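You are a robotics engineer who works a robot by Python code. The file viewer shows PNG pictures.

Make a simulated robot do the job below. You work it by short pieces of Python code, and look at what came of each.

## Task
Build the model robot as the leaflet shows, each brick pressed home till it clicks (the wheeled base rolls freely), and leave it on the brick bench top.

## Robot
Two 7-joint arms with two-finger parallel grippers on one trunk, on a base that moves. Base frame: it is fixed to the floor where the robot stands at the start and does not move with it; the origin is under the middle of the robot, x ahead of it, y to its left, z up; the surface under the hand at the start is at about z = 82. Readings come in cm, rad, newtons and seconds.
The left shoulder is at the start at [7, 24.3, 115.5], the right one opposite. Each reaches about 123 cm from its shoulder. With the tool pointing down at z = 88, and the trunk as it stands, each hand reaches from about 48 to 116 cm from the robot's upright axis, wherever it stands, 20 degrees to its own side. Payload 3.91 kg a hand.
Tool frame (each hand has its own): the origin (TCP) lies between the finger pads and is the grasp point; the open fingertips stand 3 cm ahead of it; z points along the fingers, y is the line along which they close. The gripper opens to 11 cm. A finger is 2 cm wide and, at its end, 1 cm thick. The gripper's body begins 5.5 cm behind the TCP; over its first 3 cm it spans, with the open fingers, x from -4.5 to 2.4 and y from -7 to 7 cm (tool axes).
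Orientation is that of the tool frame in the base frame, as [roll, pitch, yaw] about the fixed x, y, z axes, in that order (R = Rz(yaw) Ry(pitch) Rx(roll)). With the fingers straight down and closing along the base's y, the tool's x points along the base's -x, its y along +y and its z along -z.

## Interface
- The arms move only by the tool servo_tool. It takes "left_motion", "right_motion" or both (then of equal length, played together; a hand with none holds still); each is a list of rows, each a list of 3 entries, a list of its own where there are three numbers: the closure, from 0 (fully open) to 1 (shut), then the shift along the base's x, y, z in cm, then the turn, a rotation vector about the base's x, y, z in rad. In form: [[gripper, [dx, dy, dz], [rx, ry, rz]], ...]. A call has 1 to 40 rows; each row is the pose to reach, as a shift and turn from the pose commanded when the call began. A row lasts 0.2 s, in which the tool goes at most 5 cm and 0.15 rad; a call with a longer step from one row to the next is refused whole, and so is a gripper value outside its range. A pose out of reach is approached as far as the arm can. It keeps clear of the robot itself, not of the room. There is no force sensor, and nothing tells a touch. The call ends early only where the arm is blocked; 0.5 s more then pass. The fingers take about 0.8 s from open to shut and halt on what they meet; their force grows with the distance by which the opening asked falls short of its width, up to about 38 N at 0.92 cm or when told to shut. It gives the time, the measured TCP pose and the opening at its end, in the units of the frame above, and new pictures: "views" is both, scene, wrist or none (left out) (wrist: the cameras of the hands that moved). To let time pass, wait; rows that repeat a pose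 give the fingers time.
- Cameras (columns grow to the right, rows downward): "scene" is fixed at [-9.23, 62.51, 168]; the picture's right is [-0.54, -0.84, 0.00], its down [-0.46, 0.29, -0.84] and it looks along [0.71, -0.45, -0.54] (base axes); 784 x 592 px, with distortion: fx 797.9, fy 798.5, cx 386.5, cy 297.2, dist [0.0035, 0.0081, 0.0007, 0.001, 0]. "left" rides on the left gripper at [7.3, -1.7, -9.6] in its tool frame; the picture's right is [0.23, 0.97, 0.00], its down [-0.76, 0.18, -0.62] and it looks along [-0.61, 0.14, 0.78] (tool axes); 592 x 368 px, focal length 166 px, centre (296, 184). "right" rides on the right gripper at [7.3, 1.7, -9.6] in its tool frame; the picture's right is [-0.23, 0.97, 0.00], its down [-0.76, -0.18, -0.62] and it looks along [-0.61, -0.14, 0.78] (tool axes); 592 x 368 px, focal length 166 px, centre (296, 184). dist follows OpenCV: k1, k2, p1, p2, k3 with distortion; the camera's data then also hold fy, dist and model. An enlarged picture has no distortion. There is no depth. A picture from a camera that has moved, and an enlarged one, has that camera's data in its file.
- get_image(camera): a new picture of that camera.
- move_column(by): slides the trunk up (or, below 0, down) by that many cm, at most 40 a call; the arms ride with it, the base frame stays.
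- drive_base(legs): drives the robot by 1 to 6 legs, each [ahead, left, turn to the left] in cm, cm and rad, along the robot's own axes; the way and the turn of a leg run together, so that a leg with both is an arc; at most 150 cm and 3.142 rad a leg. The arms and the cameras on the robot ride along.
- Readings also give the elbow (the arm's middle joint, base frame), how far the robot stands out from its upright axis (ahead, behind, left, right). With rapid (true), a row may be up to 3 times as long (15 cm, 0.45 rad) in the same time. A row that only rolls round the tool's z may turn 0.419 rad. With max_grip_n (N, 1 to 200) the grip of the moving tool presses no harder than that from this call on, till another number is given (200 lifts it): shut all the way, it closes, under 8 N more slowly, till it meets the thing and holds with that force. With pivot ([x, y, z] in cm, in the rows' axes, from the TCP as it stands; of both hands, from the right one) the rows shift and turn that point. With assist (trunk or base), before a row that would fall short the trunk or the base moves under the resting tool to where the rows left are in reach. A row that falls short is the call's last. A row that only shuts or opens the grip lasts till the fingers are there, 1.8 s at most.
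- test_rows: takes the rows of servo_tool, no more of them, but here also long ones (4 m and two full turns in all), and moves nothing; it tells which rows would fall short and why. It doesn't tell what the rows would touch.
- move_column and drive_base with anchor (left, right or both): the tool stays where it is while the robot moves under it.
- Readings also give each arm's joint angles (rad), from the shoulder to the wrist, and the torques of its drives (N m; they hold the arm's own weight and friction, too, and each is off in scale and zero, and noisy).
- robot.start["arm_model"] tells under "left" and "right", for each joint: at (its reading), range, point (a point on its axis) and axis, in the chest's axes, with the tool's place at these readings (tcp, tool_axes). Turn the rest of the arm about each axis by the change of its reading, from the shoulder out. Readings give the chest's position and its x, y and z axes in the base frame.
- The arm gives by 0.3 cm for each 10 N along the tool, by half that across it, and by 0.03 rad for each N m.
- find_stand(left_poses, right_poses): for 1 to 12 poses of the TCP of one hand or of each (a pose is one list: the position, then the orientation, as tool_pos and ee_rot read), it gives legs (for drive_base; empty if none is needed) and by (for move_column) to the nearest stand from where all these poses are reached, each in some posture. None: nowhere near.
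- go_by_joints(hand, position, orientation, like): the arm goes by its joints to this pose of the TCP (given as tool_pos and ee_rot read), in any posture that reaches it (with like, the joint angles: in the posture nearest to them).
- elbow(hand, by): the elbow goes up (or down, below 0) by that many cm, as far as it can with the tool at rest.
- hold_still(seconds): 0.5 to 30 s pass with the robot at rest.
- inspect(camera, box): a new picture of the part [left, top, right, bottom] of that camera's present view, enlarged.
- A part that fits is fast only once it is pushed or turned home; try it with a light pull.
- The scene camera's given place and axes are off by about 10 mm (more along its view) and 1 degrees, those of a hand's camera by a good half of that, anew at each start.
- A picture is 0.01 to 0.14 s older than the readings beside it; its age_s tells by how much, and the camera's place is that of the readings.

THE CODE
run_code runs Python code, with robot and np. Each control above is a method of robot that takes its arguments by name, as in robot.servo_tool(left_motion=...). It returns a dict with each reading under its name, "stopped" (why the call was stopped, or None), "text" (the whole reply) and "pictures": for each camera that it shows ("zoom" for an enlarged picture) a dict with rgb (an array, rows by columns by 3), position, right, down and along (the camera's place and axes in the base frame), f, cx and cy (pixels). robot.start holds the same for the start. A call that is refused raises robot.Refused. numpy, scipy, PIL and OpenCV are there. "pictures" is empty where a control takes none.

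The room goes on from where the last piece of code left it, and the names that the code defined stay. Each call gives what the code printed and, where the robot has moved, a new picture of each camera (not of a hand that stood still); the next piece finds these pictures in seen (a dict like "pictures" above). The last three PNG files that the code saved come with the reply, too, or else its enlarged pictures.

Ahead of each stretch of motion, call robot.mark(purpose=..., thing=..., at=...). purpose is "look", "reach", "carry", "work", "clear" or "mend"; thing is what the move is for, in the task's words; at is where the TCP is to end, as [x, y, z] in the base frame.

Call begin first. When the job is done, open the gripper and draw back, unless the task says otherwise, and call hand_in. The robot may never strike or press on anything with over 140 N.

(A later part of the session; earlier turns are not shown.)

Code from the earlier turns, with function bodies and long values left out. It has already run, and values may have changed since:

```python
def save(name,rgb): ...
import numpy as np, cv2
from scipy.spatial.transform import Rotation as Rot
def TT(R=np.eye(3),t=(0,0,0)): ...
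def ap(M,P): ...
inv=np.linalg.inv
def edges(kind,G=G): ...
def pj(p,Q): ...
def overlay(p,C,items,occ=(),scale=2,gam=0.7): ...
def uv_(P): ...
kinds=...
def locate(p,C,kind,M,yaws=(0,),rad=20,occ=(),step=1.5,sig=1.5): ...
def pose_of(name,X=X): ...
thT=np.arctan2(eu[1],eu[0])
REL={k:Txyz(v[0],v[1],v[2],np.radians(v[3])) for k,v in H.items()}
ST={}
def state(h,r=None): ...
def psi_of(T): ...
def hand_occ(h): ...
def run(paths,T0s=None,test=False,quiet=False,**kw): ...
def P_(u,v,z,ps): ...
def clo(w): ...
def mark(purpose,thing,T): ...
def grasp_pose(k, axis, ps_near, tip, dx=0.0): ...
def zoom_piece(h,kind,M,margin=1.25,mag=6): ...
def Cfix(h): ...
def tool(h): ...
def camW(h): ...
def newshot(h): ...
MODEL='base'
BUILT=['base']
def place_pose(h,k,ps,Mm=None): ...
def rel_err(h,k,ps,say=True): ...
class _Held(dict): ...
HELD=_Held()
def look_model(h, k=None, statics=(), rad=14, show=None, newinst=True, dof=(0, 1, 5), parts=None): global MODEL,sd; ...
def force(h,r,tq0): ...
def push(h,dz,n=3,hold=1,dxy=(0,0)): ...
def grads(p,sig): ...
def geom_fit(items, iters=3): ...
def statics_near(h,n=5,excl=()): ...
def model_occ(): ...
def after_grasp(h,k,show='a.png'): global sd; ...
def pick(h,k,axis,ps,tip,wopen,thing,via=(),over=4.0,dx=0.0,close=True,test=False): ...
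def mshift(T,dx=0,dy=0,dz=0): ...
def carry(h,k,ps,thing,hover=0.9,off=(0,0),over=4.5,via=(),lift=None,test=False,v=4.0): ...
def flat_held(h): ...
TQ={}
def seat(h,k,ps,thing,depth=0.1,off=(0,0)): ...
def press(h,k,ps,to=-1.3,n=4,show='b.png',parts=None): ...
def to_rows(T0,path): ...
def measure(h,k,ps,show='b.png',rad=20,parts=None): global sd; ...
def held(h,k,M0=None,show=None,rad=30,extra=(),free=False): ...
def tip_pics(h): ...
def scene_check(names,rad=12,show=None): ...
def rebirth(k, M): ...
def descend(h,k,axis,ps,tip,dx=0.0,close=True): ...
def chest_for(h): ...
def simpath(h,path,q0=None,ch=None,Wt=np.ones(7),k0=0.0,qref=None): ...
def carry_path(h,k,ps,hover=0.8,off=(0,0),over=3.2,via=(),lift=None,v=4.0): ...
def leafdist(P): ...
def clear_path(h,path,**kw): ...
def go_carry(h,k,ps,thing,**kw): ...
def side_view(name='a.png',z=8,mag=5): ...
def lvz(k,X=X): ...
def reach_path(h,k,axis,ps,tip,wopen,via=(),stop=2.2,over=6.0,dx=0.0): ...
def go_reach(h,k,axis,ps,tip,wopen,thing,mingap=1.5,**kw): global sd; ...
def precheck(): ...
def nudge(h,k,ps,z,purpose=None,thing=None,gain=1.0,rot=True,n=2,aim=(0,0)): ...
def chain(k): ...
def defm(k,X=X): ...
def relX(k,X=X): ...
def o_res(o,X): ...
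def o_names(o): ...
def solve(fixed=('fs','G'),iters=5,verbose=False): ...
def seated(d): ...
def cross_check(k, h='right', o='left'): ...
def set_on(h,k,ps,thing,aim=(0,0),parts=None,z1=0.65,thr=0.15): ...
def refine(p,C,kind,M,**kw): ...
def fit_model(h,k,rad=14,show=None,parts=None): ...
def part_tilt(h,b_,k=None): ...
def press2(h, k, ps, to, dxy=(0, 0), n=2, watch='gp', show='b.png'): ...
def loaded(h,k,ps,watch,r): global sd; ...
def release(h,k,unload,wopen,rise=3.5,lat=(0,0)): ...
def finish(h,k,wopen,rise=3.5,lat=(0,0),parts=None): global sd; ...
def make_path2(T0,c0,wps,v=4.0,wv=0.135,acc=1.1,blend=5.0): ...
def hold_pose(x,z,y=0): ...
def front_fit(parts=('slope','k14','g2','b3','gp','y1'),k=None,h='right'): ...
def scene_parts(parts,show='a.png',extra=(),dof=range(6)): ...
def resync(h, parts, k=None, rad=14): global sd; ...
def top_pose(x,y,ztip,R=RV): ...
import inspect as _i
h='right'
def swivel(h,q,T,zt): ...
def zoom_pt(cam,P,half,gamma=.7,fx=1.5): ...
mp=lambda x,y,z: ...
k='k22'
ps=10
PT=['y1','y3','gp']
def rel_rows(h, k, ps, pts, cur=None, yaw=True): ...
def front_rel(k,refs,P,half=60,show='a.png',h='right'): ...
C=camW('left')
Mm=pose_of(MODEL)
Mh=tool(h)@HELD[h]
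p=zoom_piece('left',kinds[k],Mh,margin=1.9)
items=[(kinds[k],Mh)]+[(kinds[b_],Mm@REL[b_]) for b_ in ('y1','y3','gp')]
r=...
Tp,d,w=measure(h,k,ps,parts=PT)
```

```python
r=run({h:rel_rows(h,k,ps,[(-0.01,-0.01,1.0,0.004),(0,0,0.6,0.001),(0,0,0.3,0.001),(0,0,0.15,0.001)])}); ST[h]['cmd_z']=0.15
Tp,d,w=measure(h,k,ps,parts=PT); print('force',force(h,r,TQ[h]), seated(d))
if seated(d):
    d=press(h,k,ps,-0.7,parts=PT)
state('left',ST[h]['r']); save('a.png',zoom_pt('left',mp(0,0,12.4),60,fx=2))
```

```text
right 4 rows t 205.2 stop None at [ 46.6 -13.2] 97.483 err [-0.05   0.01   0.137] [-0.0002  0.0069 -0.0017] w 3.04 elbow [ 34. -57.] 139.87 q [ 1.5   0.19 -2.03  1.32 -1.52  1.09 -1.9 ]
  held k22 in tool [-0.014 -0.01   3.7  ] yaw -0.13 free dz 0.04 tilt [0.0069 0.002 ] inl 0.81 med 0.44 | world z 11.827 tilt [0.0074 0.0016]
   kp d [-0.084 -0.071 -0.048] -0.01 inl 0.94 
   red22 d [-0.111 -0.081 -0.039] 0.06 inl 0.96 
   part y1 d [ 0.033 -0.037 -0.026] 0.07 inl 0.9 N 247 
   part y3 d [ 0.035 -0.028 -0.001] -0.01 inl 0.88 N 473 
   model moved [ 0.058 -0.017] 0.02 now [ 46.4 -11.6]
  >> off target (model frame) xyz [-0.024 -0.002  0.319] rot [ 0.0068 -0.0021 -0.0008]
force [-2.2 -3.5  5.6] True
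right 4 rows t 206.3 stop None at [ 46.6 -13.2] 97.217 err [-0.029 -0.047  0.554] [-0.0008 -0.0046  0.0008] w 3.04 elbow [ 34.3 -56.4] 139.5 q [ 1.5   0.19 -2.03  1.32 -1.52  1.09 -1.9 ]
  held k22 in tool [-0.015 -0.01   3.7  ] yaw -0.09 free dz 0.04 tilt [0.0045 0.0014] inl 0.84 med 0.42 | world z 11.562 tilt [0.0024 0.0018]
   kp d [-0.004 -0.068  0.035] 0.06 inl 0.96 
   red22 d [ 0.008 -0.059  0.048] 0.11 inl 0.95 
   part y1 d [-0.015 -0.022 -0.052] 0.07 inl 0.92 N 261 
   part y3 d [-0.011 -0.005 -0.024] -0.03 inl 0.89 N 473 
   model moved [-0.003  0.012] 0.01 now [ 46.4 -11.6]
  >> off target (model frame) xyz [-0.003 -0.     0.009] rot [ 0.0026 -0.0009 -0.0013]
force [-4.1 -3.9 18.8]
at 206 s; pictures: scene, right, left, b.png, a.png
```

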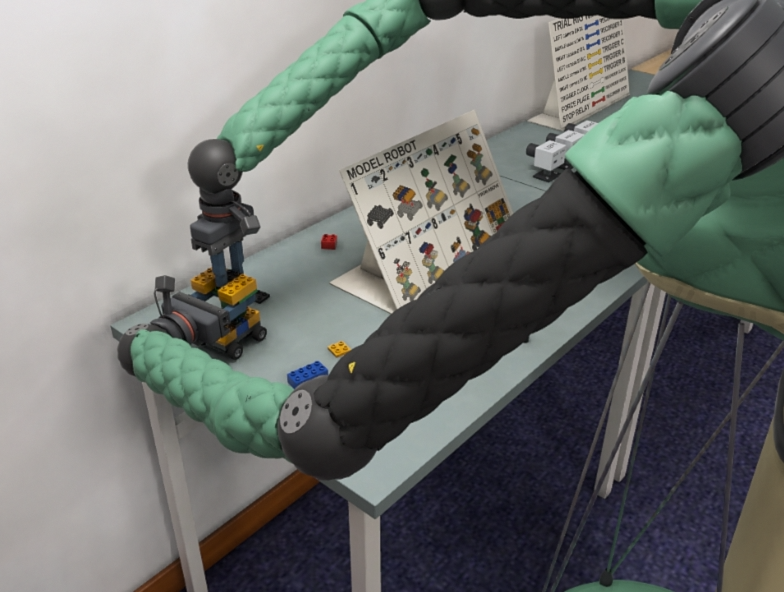

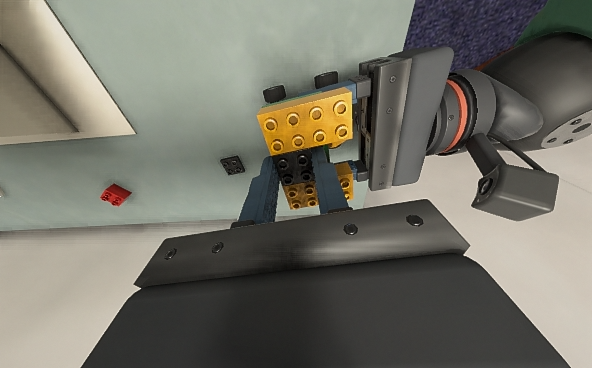

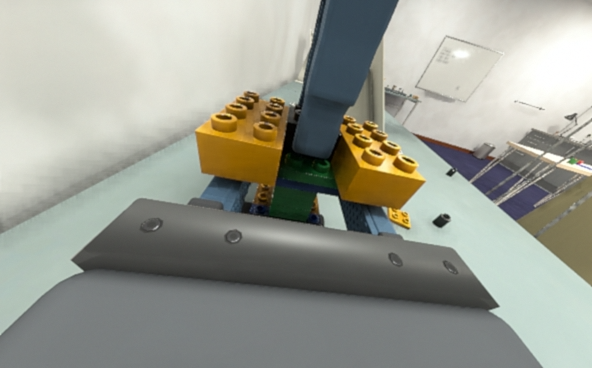

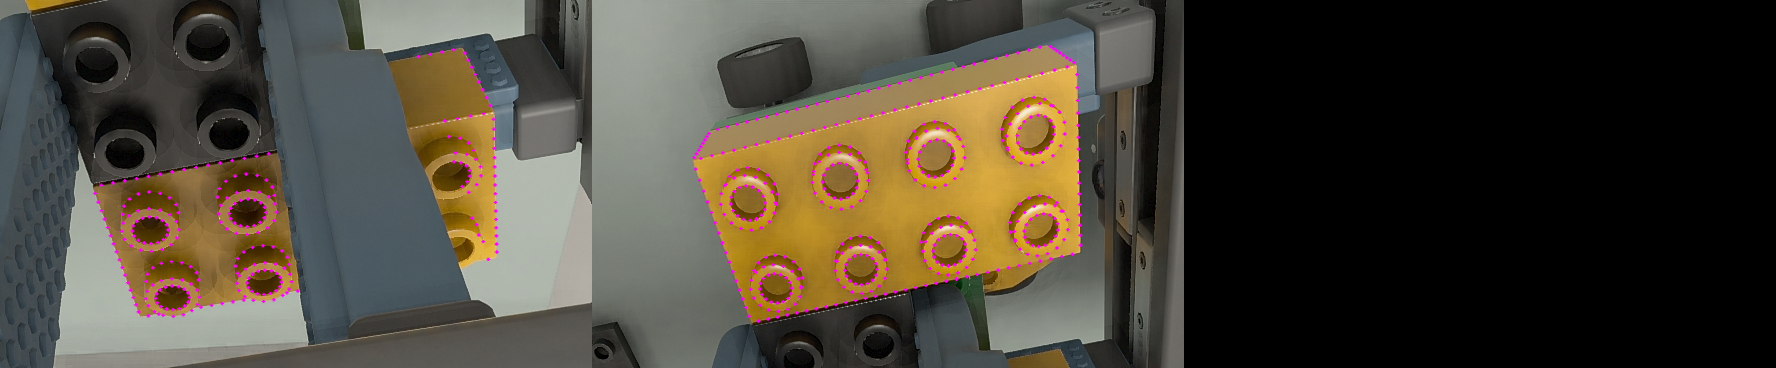

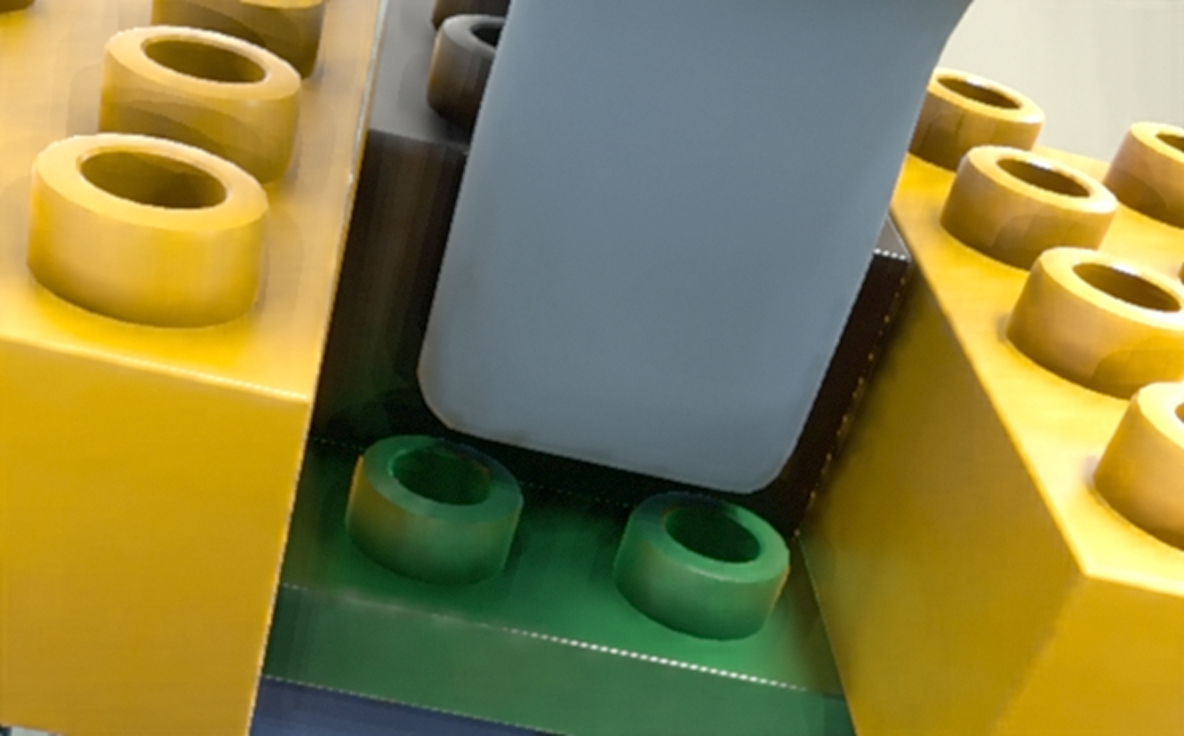

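```python
r=finish(h,k,4.6,rise=4.2,parts=['y1','y3','k22'])
def hboxes(w,side):
    s=1 if side=='right' else -1
    cy=(-0.6,4.0) if s>0 else (-4.0,0.6)
    return [((-1,w/2,0.5),(1,w/2+1.1,3)),((-1,-w/2-1.1,0.5),(1,-w/2,3)),((-1.3,w/2,-5.5),(1.3,w/2+1.7,0.5)),((-1.3,-w/2-1.7,-5.5),(1.3,-w/2,0.5)),
            ((-4.5,-7,-8.5),(2.4,7,-5.5)),((-4.5,-7,-12),(2.6,7,-8.5)),((-4.2,-4.2,-24),(4.2,4.2,-12)),((5.6,cy[0],-13.6),(11,cy[1],-8.2)),((3,cy[0],-15),(9,cy[1],-11))]
def boxpts(bs,st=0.7):
    P=[]
    for a,b in bs:
        g=[np.linspace(a[i],b[i],max(2,int((b[i]-a[i])/st)+1)) for i in range(3)]; G=np.array(np.meshgrid(*g)).reshape(3,-1).T
        P.append(G[(np.isclose(G,a)|np.isclose(G,b)).any(1)])
    return np.vstack(P)
def bdist(P,bs): return min(np.linalg.norm(np.maximum(0,np.maximum(np.array(a)-P,P-np.array(b))),axis=1).min() for a,b in bs)
def part_box(b_):
    E=ap(REL[b_],edges(kinds[b_])[0]); return (E.min(0),E.max(0))
def clear_model(path,k=None,w=None):
    Mm=pose_of(MODEL); mb=[part_box(b_) for b_ in BUILT if b_!='base']+[((-5.2,-5.2,0),(5.2,5.2,3))]; lb=hboxes(6.3,'left'); TL=tool('left'); out=[]
    for T,c in path:
        P=ap(T,boxpts(hboxes(w if w else 11*(1-c),'right')))
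        a=bdist(ap(inv(Mm),P),mb); b=bdist(ap(inv(TL),P),lb)
        if k: Q=ap(T@HELD[h],edges(kinds[k])[0]); e=min(bdist(ap(inv(Mm),Q),mb),bdist(ap(inv(TL),Q),lb))
        else: e=99
        out.append((a,b,e))
    out=np.array(out); print('hand-model',out[:,0].round(1),'\nhand-left hand',out[:,1].round(1))
    if k: print('piece',out[:,2].round(1))
    return out
k='kp'; ps=9; tip=0.13; wo=5.0; c=clo(wo)
axis=0 if abs(np.degrees(psi_of(grasp_pose(k,0,ps,tip))-thT)-ps)<45 else 1
Tg=grasp_pose(k,axis,ps,tip); uu,vv=uv_(Tg[:3,3]); print(uu,vv,axis,np.degrees(psi_of(Tg)-thT))
via=[(P_(uu-0.8,vv+0.5,101.5,9),c,6)]
pr,Tg=reach_path(h,k,axis,ps,tip,wo,via=via,over=5,stop=1.8); res=clear_path(h,pr); o=clear_model(pr+[(Tg,c)])
```

```text
right 9 rows t 208.8 stop None at [ 46.6 -13.2] 101.411 err [ 0.044 -0.076 -0.699] [-0.0019 -0.0012  0.0005] w 4.64 elbow [ 34.7 -57.5] 142.37 q [ 1.56  0.2  -2.02  1.37 -1.5   1.12 -1.88]
   kp d [ 0.045 -0.059 -0.004] 0.06 inl 0.96 
   red22 d [ 0.078 -0.074 -0.015] 0.08 inl 0.95 
   part y1 d [-0.056  0.01  -0.021] 0.0 inl 0.95 N 296 
   part y3 d [-0.057  0.017 -0.004] -0.04 inl 0.83 N 473 
   part k22 d [-0.043  0.026  0.032] 0.08 inl 0.85 N 252 
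   model moved [-0.054  0.027] 0.01 now [ 46.4 -11.6]
53.7 -24.5 1 8.900367607321147
forearm gap 3.8 row 9 end 3.8 | hand gap 8.3 | wall gap 9.9 | elbow z [142. 138. 133.] q end [ 1.39  0.29 -2.07  1.19 -1.53  1.   -2.11]
hand-model [2.6 2.6 2.6 3.7 5.8 6.1 3.8 3.7 3.7 3.7 3.7] 
hand-left hand [5.2 5.5 5.7 6.2 6.9 6.6 5.7 4.2 3.8 3.8 3.8]
at 209 s; pictures: scene, right, left, b.png
```

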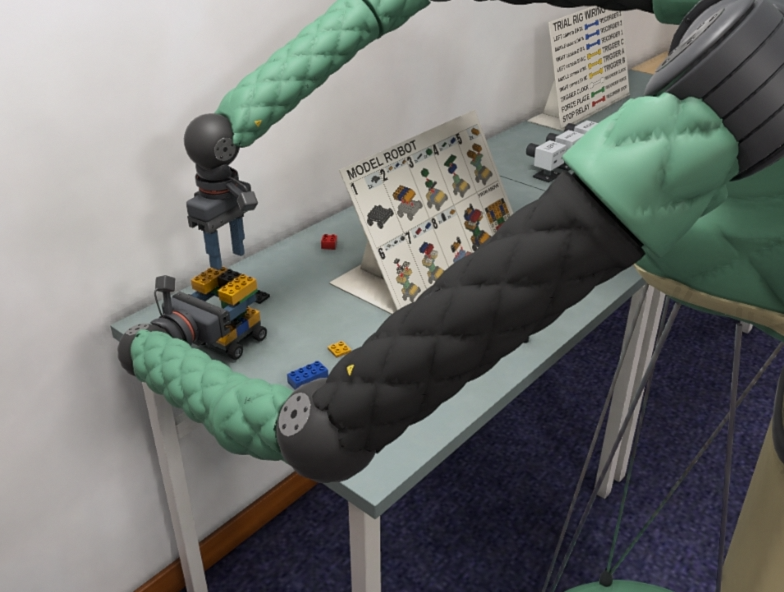

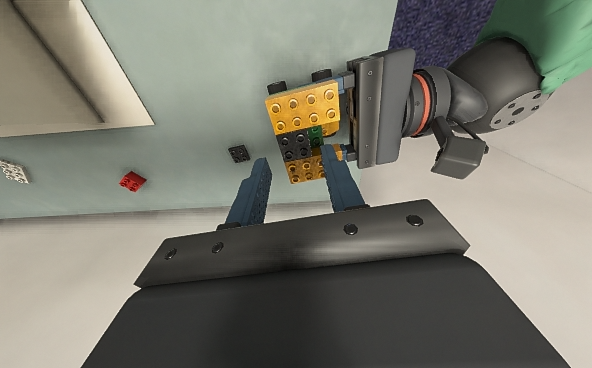

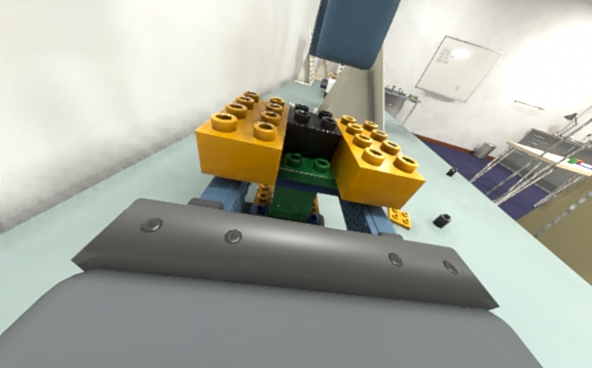

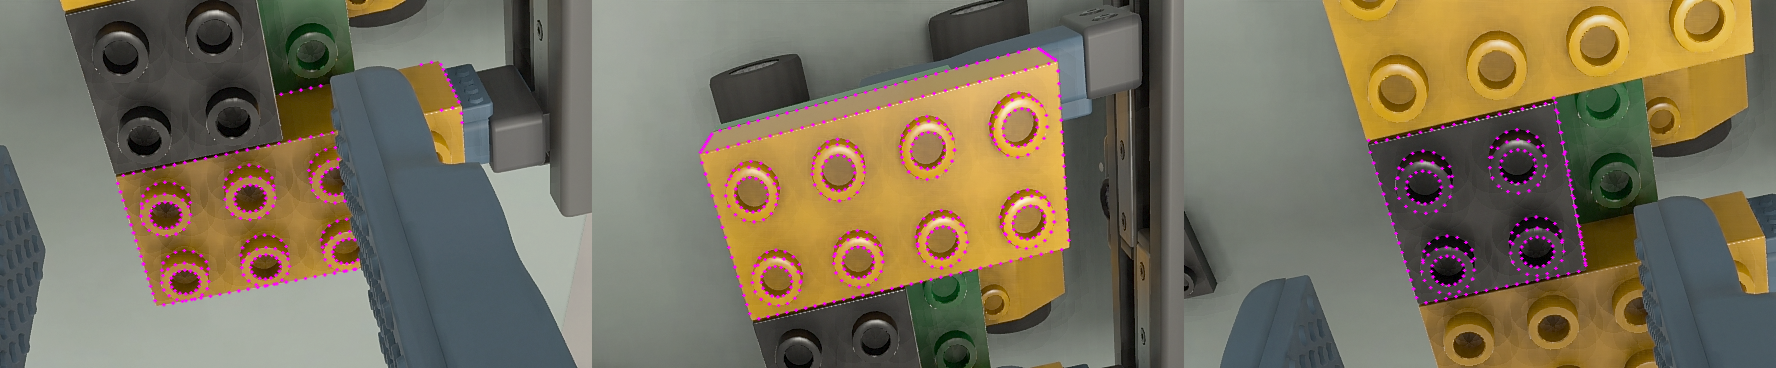

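```python
ok=go_reach(h,k,axis,ps,tip,wo,'black 2x2 plate',via=via,over=5,stop=1.8)
res=clear_path(h,[(grasp_pose(k,axis,ps,tip),c)]*2)
if ok and res[:,0].min()>2:
    r=descend(h,k,axis,ps,tip); M=after_grasp(h,k)
```

```text
forearm gap 3.8 row 9 end 3.8 | hand gap 8.3 | wall gap 9.9 | elbow z [142. 138. 133.] q end [ 1.39  0.29 -2.07  1.19 -1.53  1.   -2.11]
10 rows: every row is in reach
right 10 rows t 211.3 stop None at [ 53.8 -24.6] 86.855 err [ 0.072 -0.023 -0.03 ] [-0.0027  0.0005  0.0039] w 5.04 elbow [ 33.7 -62.4] 133.92 q [ 1.38  0.29 -2.07  1.18 -1.54  0.99 -2.11]
   kp d [-0.026 -0.043 -0.032] -0.11 inl 0.89 
   red22 d [-0.071 -0.039  0.025] -0.07 inl 0.94 
piece seen at its place: True psi 9.2
forearm gap 2.6 row 1 end 2.6 | hand gap 10.0 | wall gap 9.9 | elbow z [132. 132. 132.] q end [ 1.36  0.27 -2.07  1.15 -1.54  0.99 -2.12]
right 4 rows t 213.1 stop None at [ 53.6 -24.6] 85.024 err [-0.055 -0.053 -0.061] [ 0.0023 -0.001  -0.007 ] w 3.04 elbow [ 33.6 -62.1] 132.44 q [ 1.36  0.28 -2.07  1.15 -1.55  0.98 -2.11]
   red22 d [-0.124 -0.096 -0.016] -0.18 inl 0.93 
  held kp in tool [ 0.001 -0.009  3.079] yaw 179.68 free dz 0.008 tilt [0.0097 0.0024] inl 0.81 med 0.42 | world z 0.0 tilt [0. 0.]
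at 213 s; pictures: scene, right, b.png, a.png
```

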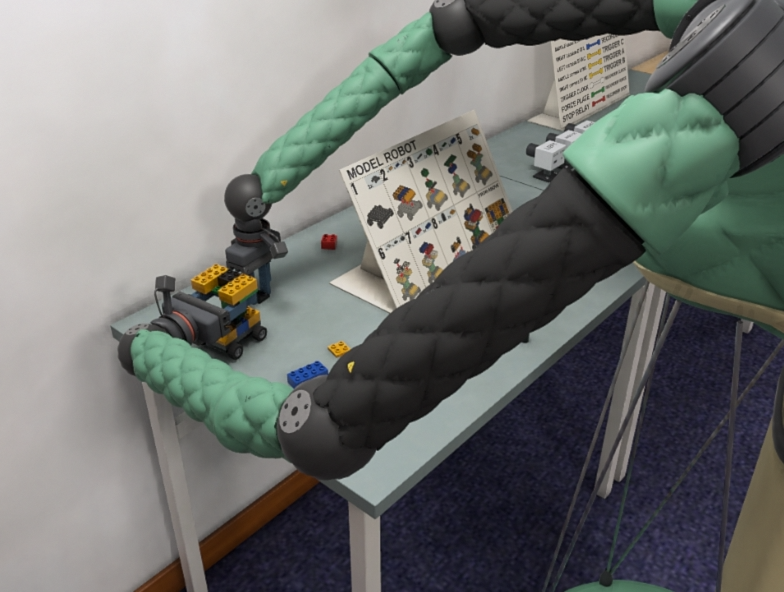

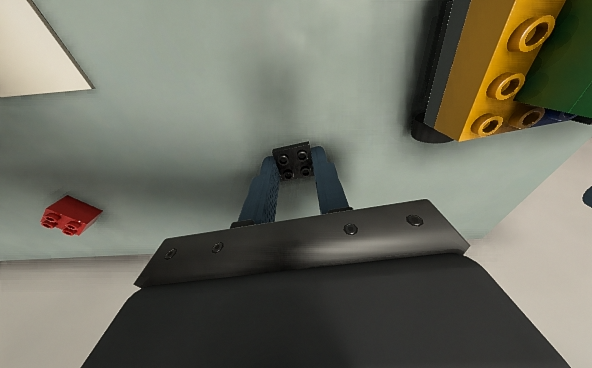

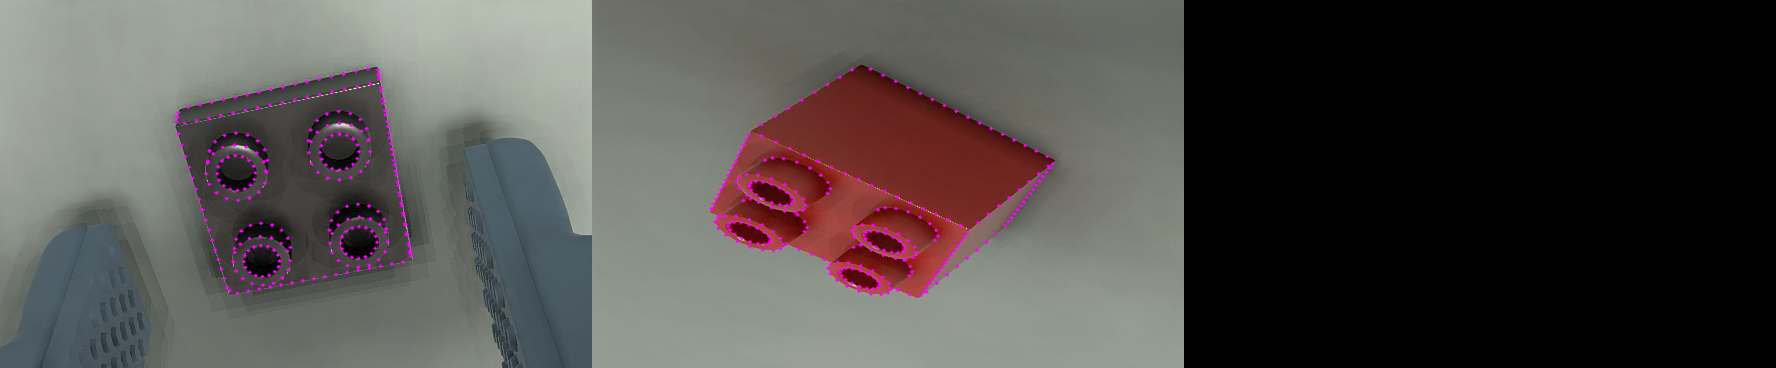

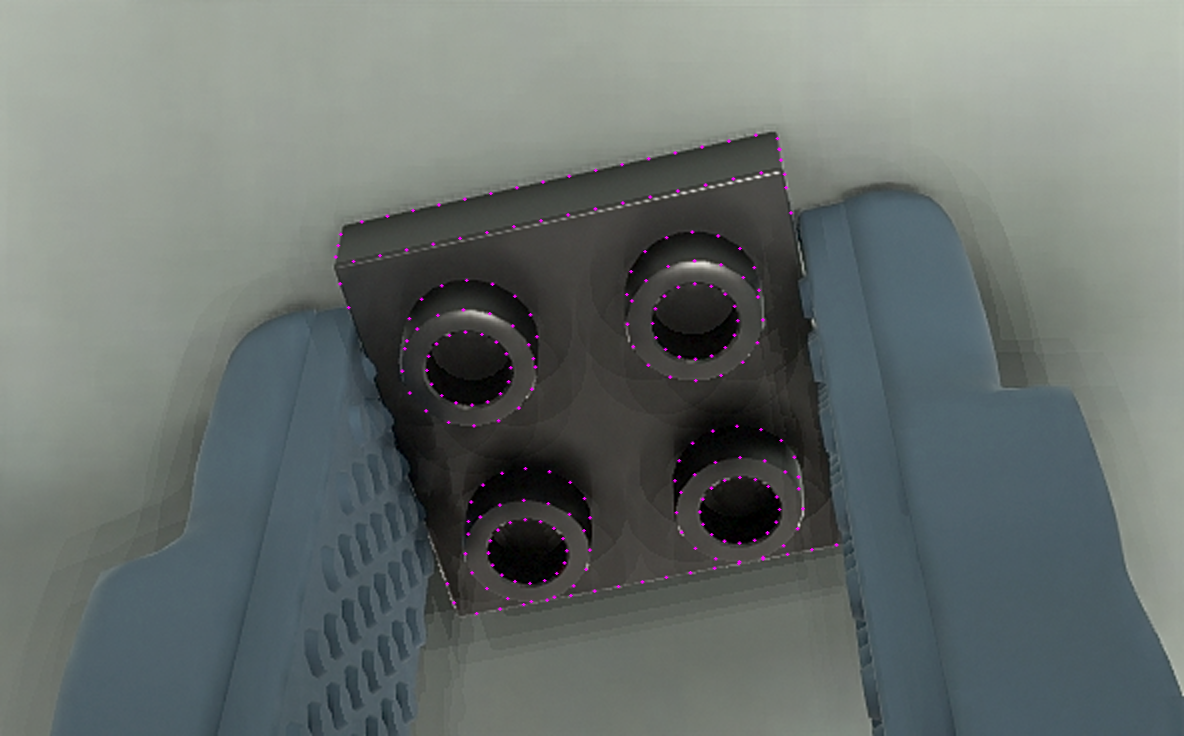

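```python
z=robot.inspect(camera='right',box=[392,0,592,150])['pictures']['zoom']; save('a.png',cv2.resize((255*(z['rgb']/255.)**.6).astype(np.uint8),None,fx=2,fy=2,interpolation=cv2.INTER_CUBIC))
ps=10; uu,vv=uv_(tool(h)[:3,3])
via=[]
pc,Tp=carry_path(h,k,ps,via=via,lift=17,over=3.0,hover=0.8); res=clear_path(h,pc); o=clear_model(pc,k,3.1)
```

```text
forearm gap 2.8 row 0 end 15.7 | hand gap 8.5 | wall gap 9.8 | elbow z [132. 142. 140.] q end [ 1.52  0.2  -2.02  1.34 -1.51  1.11 -1.89]
hand-model [3.7 3.7 3.7 4.  6.2 6.5 4.8 3.  2.8 2.1 0.9 0.5] 
hand-left hand [3.8 3.8 4.1 6.  7.5 7.3 7.  6.  5.7 4.8 3.7 3.4]
piece [7.1 7.1 7.1 7.6 8.7 7.6 5.7 3.3 2.7 2.  0.8 0.4]
at 213 s; pictures: a.png
```

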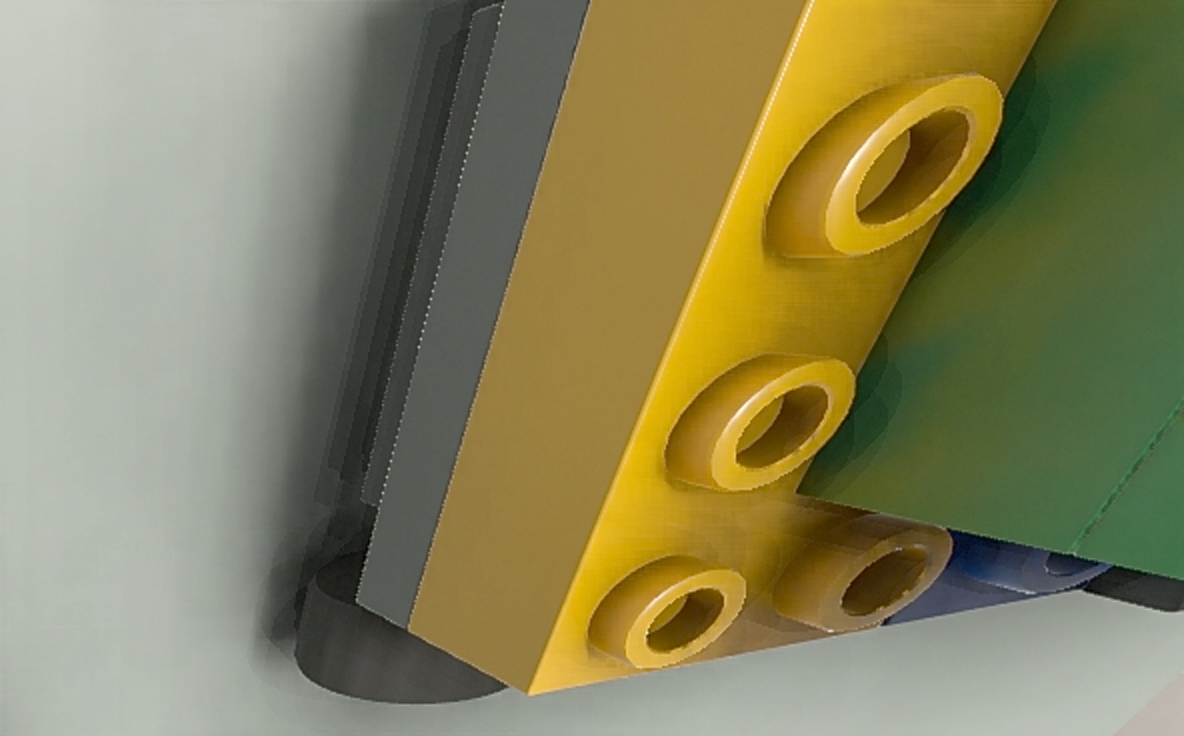

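```python
r=go_carry(h,k,ps,'black 2x2 plate',via=via,lift=17,over=3.0,hover=0.8)
PT=['y1','y3']
Tp,d,w=measure(h,k,ps,parts=PT)
```

```text
forearm gap 2.8 row 0 end 15.7 | hand gap 8.5 | wall gap 9.8 | elbow z [132. 142. 140.] q end [ 1.52  0.2  -2.02  1.34 -1.51  1.11 -1.89]
12 rows: every row is in reach
right 12 rows t 215.9 stop None at [ 46.5 -13.2] 99.427 err [-0.066 -0.059  0.129] [-0.0007 -0.0008  0.0011] w 3.04 elbow [ 34.1 -57.3] 141.07 q [ 1.52  0.2  -2.02  1.35 -1.52  1.11 -1.88]
  held kp in tool [ 0.003 -0.012  3.079] yaw 179.68 free dz 0.036 tilt [ 0.0044 -0.0032] inl 0.84 med 0.48 | world z 14.394 tilt [-0.0008  0.0007]
   red22 d [ 0.049 -0.048  0.072] 0.02 inl 0.94 
   part y1 d [ 0.026 -0.024  0.008] -0.03 inl 0.9 N 208 
   part y3 d [ 0.032 -0.024  0.006] -0.07 inl 0.86 N 474 
   model moved [ 0.026 -0.024] -0.05 now [ 46.4 -11.6]
  >> off target (model frame) xyz [-0.03   0.121  0.857] rot [-0.0003  0.0004  0.0019]
at 216 s; pictures: scene, right, b.png
```

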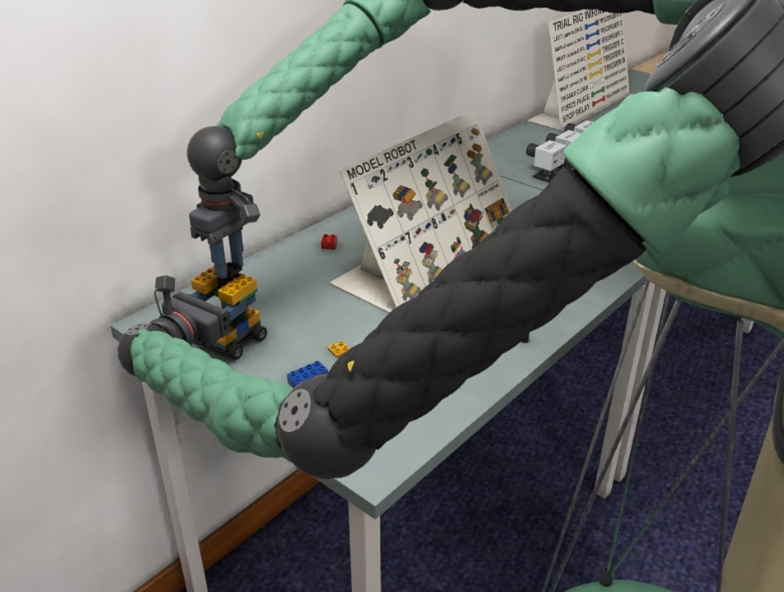

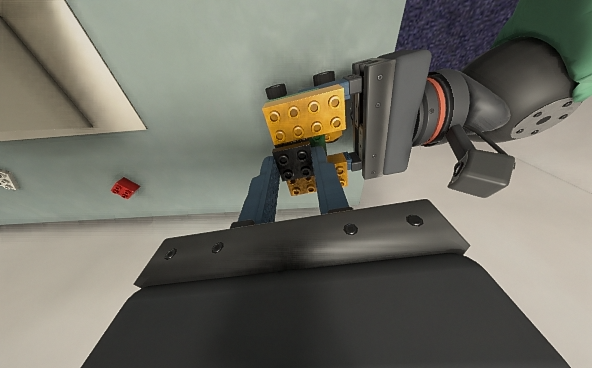

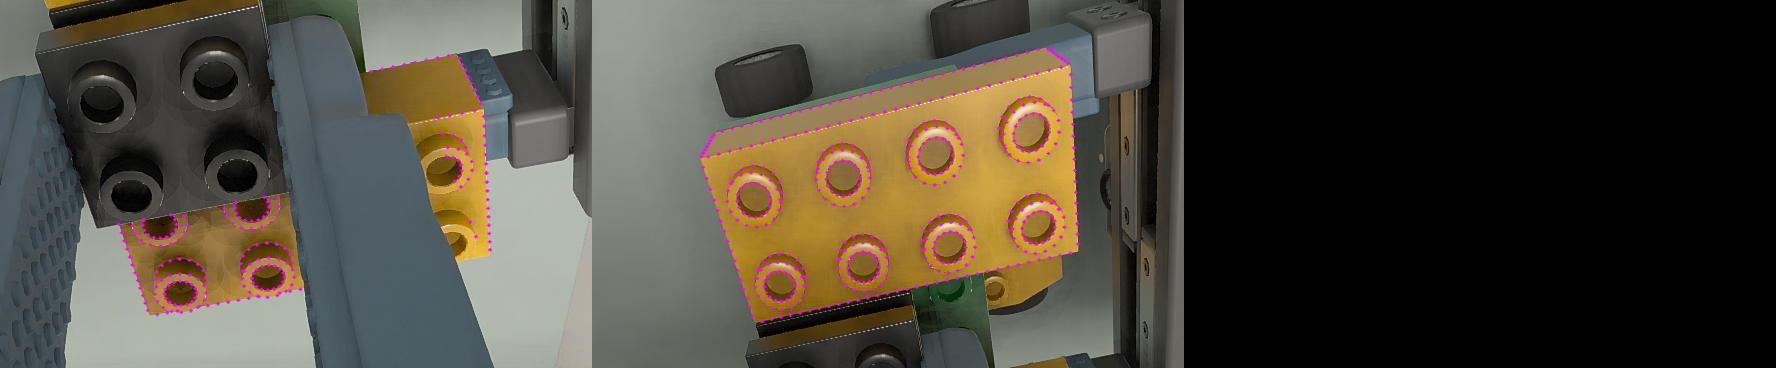

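```python
d=set_on(h,k,ps,'black 2x2 plate',parts=PT); print(seated(d))
if seated(d):
    d=press(h,k,ps,-0.7,parts=PT)
state('left',ST[h]['r']); save('a.png',zoom_pt('left',mp(0,0,13.4),50,fx=2,gamma=.55))
```

```text
right 4 rows t 217.1 stop None at [ 46.6 -13.2] 98.84 err [-0.047  0.018  0.192] [-0.0026 -0.0028  0.0005] w 3.04 elbow [ 34.4 -57. ] 140.72 q [ 1.51  0.2  -2.02  1.34 -1.53  1.1  -1.88]
  held kp in tool [ 0.002 -0.011  3.078] yaw 179.75 free dz 0.067 tilt [-0.0012 -0.0089] inl 0.79 med 0.47 | world z 13.807 tilt [-0.0032  0.0028]
   red22 d [ 0.015 -0.027  0.165] 0.1 inl 0.95 
   part y1 d [ 0.074  0.057 -0.078] 0.15 inl 0.87 N 233 
   part y3 d [ 0.065  0.053 -0.09 ] 0.08 inl 0.86 N 449 
   model moved [0.105 0.061] 0.07 now [ 46.3 -11.5]
  >> off target (model frame) xyz [-0.005  0.007  0.3  ] rot [-0.0011  0.0019 -0.0001]
force [-0.4 -1.8  5.5]
True
right 4 rows t 218.2 stop None at [ 46.7 -13.2] 98.484 err [ 0.161 -0.056  0.537] [ 0.004  -0.0008 -0.0005] w 3.04 elbow [ 34.3 -57. ] 140.41 q [ 1.51  0.19 -2.02  1.33 -1.53  1.1  -1.89]
  held kp in tool [-0.001 -0.012  3.078] yaw 179.73 free dz 0.066 tilt [-0.004  -0.0079] inl 0.79 med 0.52 | world z 13.451 tilt [-0.0026 -0.0029]
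   red22 d [ 0.099  0.023 -0.076] 0.02 inl 0.94 
   part y1 d [-0.136 -0.061  0.031] -0.12 inl 0.92 N 241 
   part y3 d [-0.129 -0.061  0.02 ] -0.09 inl 0.87 N 473 
   model moved [-0.146 -0.067] -0.07 now [ 46.4 -11.7]
  >> off target (model frame) xyz [-0.016 -0.009 -0.015] rot [-0.0029 -0.0006  0.0004]
force [-0.7 -3.2 15.8]
at 218 s; pictures: scene, right, b.png, a.png
```

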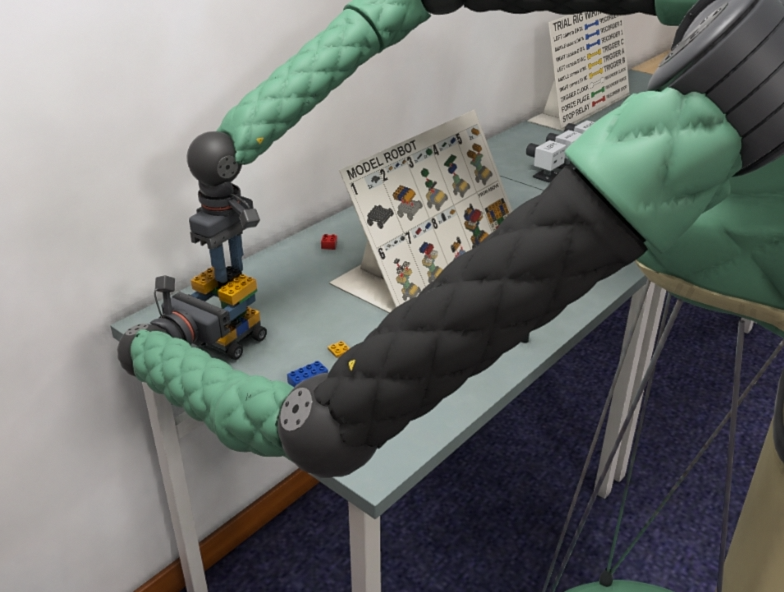

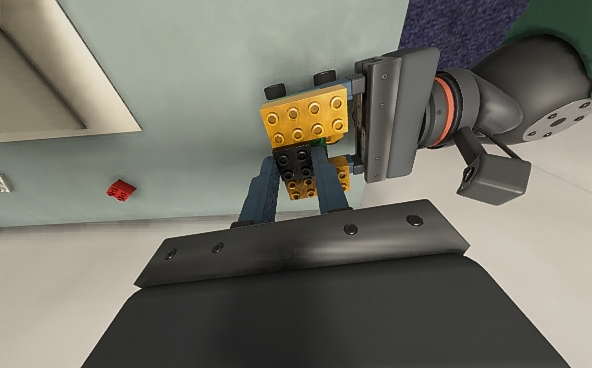

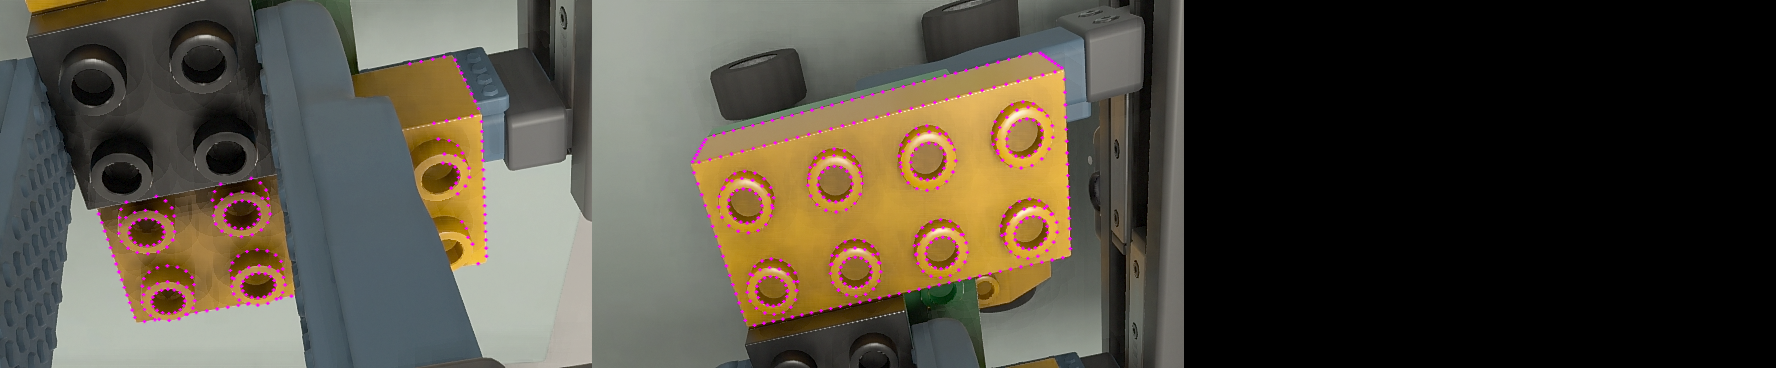

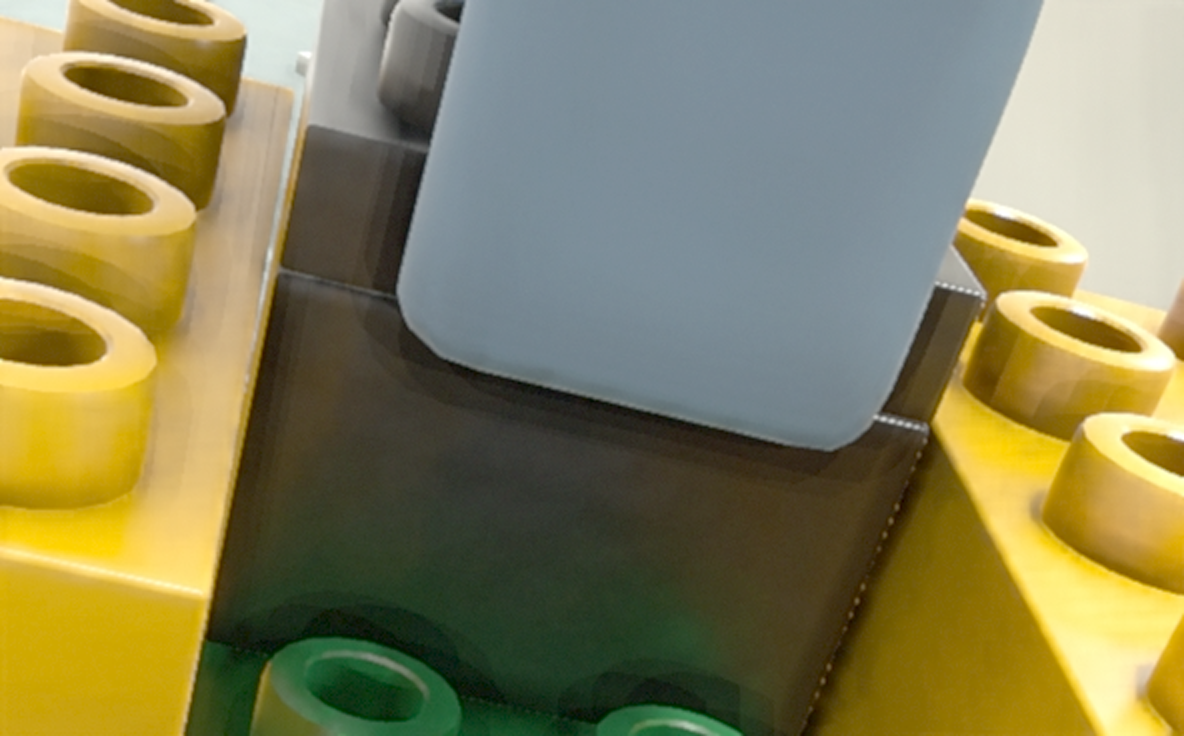

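```python
r=finish(h,k,4.8,rise=3.8,parts=['y1','y3','kp'])
k='w2'; axis=1; ps=-36; tip=0.13; wo=5.0; c=clo(wo)
for dx in (-0.75,):
    Tg=grasp_pose(k,axis,ps,tip,dx); print((inv(Tg)@pose_of(k))[:3,3].round(2), np.degrees(psi_of(Tg)-thT))
uu,vv=uv_(Tg[:3,3]); print(uu,vv)
via=[(P_(52,-21,103.5,0),c,5),(P_(58,-34,102.5,-20),c,8),(P_(uu+3,vv+6,97,-36),c,8)]
pr,Tg=reach_path(h,k,axis,ps,tip,wo,via=via,dx=dx,stop=1.8); res=clear_path(h,pr+[(Tg,c)]); print(res[:,:3].round(1).T); o=clear_model(pr[:6])
```

```text
right 8 rows t 220.5 stop None at [ 46.7 -13.2] 102.351 err [ 0.022  0.018 -0.617] [-0.0018  0.0021 -0.0002] w 4.79 elbow [ 34.3 -57.7] 143.29 q [ 1.57  0.21 -2.02  1.38 -1.49  1.13 -1.88]
   red22 d [ 0.048 -0.07  -0.04 ] 0.03 inl 0.96 
   part y1 d [-0.013 -0.001 -0.006] -0.08 inl 0.92 N 306 
   part y3 d [-0.012 -0.     0.001] -0.05 inl 0.86 N 474 
   part kp d [0.006 0.032 0.073] -0.07 inl 0.84 N 271 
   model moved [-0.008  0.006] -0.03 now [ 46.4 -11.7]
[ 0.75 -0.    3.13] -35.65305541834112
54.9 -72.6
forearm gap 1.7 row 21 end 1.7 | hand gap 2.8 | wall gap 4.0 | elbow z [142. 143. 137.] q end [ 1.43  0.94 -2.19  1.41 -1.54  0.84 -1.77]
[[17.9 17.6 17.2 16.7 16.  15.4 15.  14.7 14.6 14.2 13.7 13.2 12.7 12.2 11.4 10.1  8.   5.6  3.9  3.   2.7  1.7]
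 [17.3 16.2 14.5 12.4 10.4  9.1  6.8  4.7  4.   3.9  3.8  3.9  4.   4.3  4.5  3.6  2.8  3.1  4.   4.8  5.   5.9]
 [16.6 15.8 14.3 12.4 10.4  8.7  7.   5.6  4.8  4.5  4.4  4.3  4.2  4.   4.1  4.4  5.4  6.5  6.8  6.9  6.9  6.9]]
hand-model [ 3.   3.1  3.4  4.5  7.3 10.7] 
hand-left hand [ 6.   6.6  7.   7.8  9.6 12.4]
at 221 s; pictures: scene, right, b.png
```

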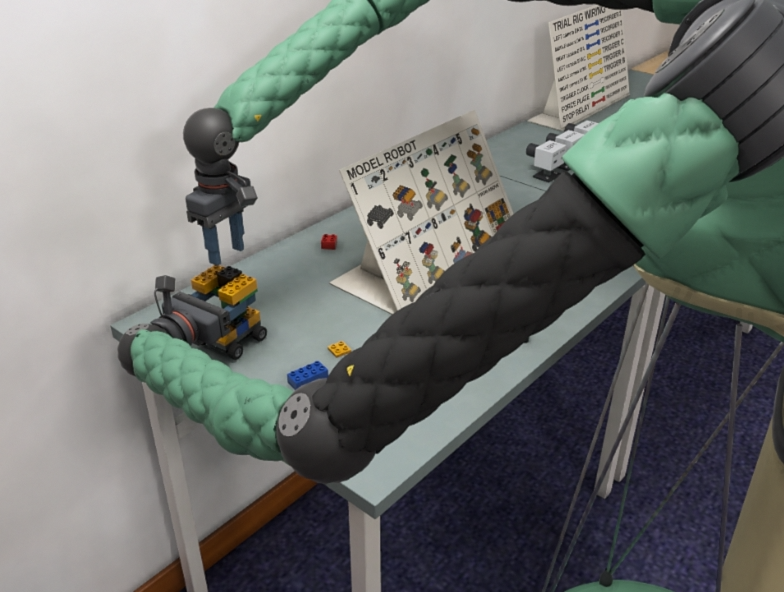

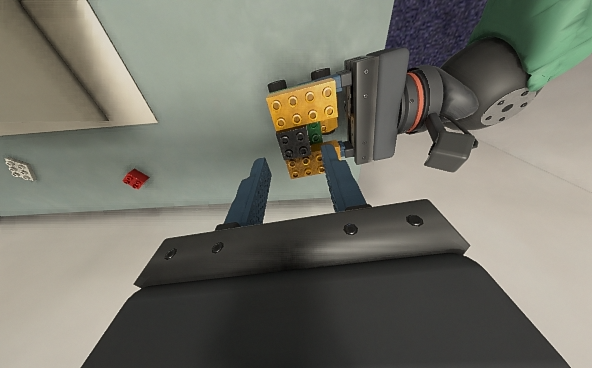

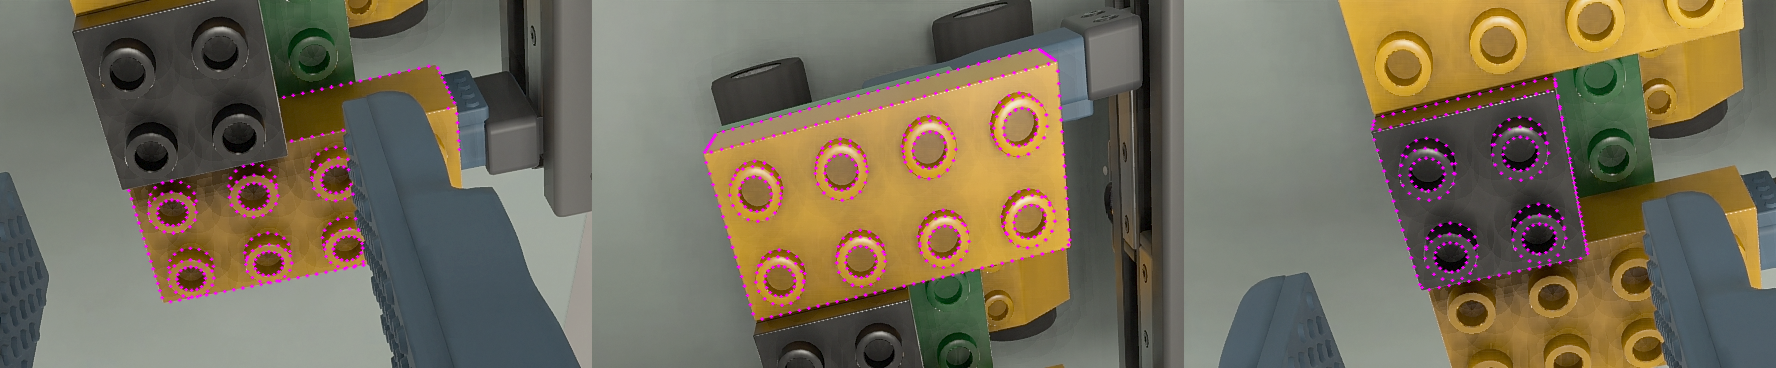

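```python
ok=go_reach(h,k,axis,ps,tip,wo,'white 2x3 plate (far hand)',via=via,dx=dx,stop=1.8)
res=clear_path(h,[(grasp_pose(k,axis,ps,tip,dx),c)]*2)
state('left',ST[h]['r'])
z=robot.inspect(camera='left',box=[270,0,410,88]); save('a.png',z['pictures']['zoom']['rgb'])
```

```text
forearm gap 2.7 row 20 end 2.7 | hand gap 2.8 | wall gap 4.0 | elbow z [142. 143. 138.] q end [ 1.46  0.95 -2.19  1.44 -1.54  0.86 -1.77]
21 rows: every row is in reach
right 21 rows t 225.9 stop None at [ 54.8 -72.4] 86.728 err [-0.139  0.149 -0.157] [0.0016 0.0026 0.0019] w 4.98 elbow [ 23.7 -96. ] 138.46 q [ 1.44  0.95 -2.16  1.43 -1.56  0.86 -1.76]
   w2 d [-0.166  0.041  0.059] -0.01 inl 0.93 
piece seen at its place: True psi -35.5
forearm gap 1.7 row 0 end 1.7 | hand gap 5.9 | wall gap 6.9 | elbow z [137. 137. 137.] q end [ 1.42  0.93 -2.16  1.41 -1.55  0.85 -1.77]
at 226 s; pictures: scene, right, left, b.png, a.png
```

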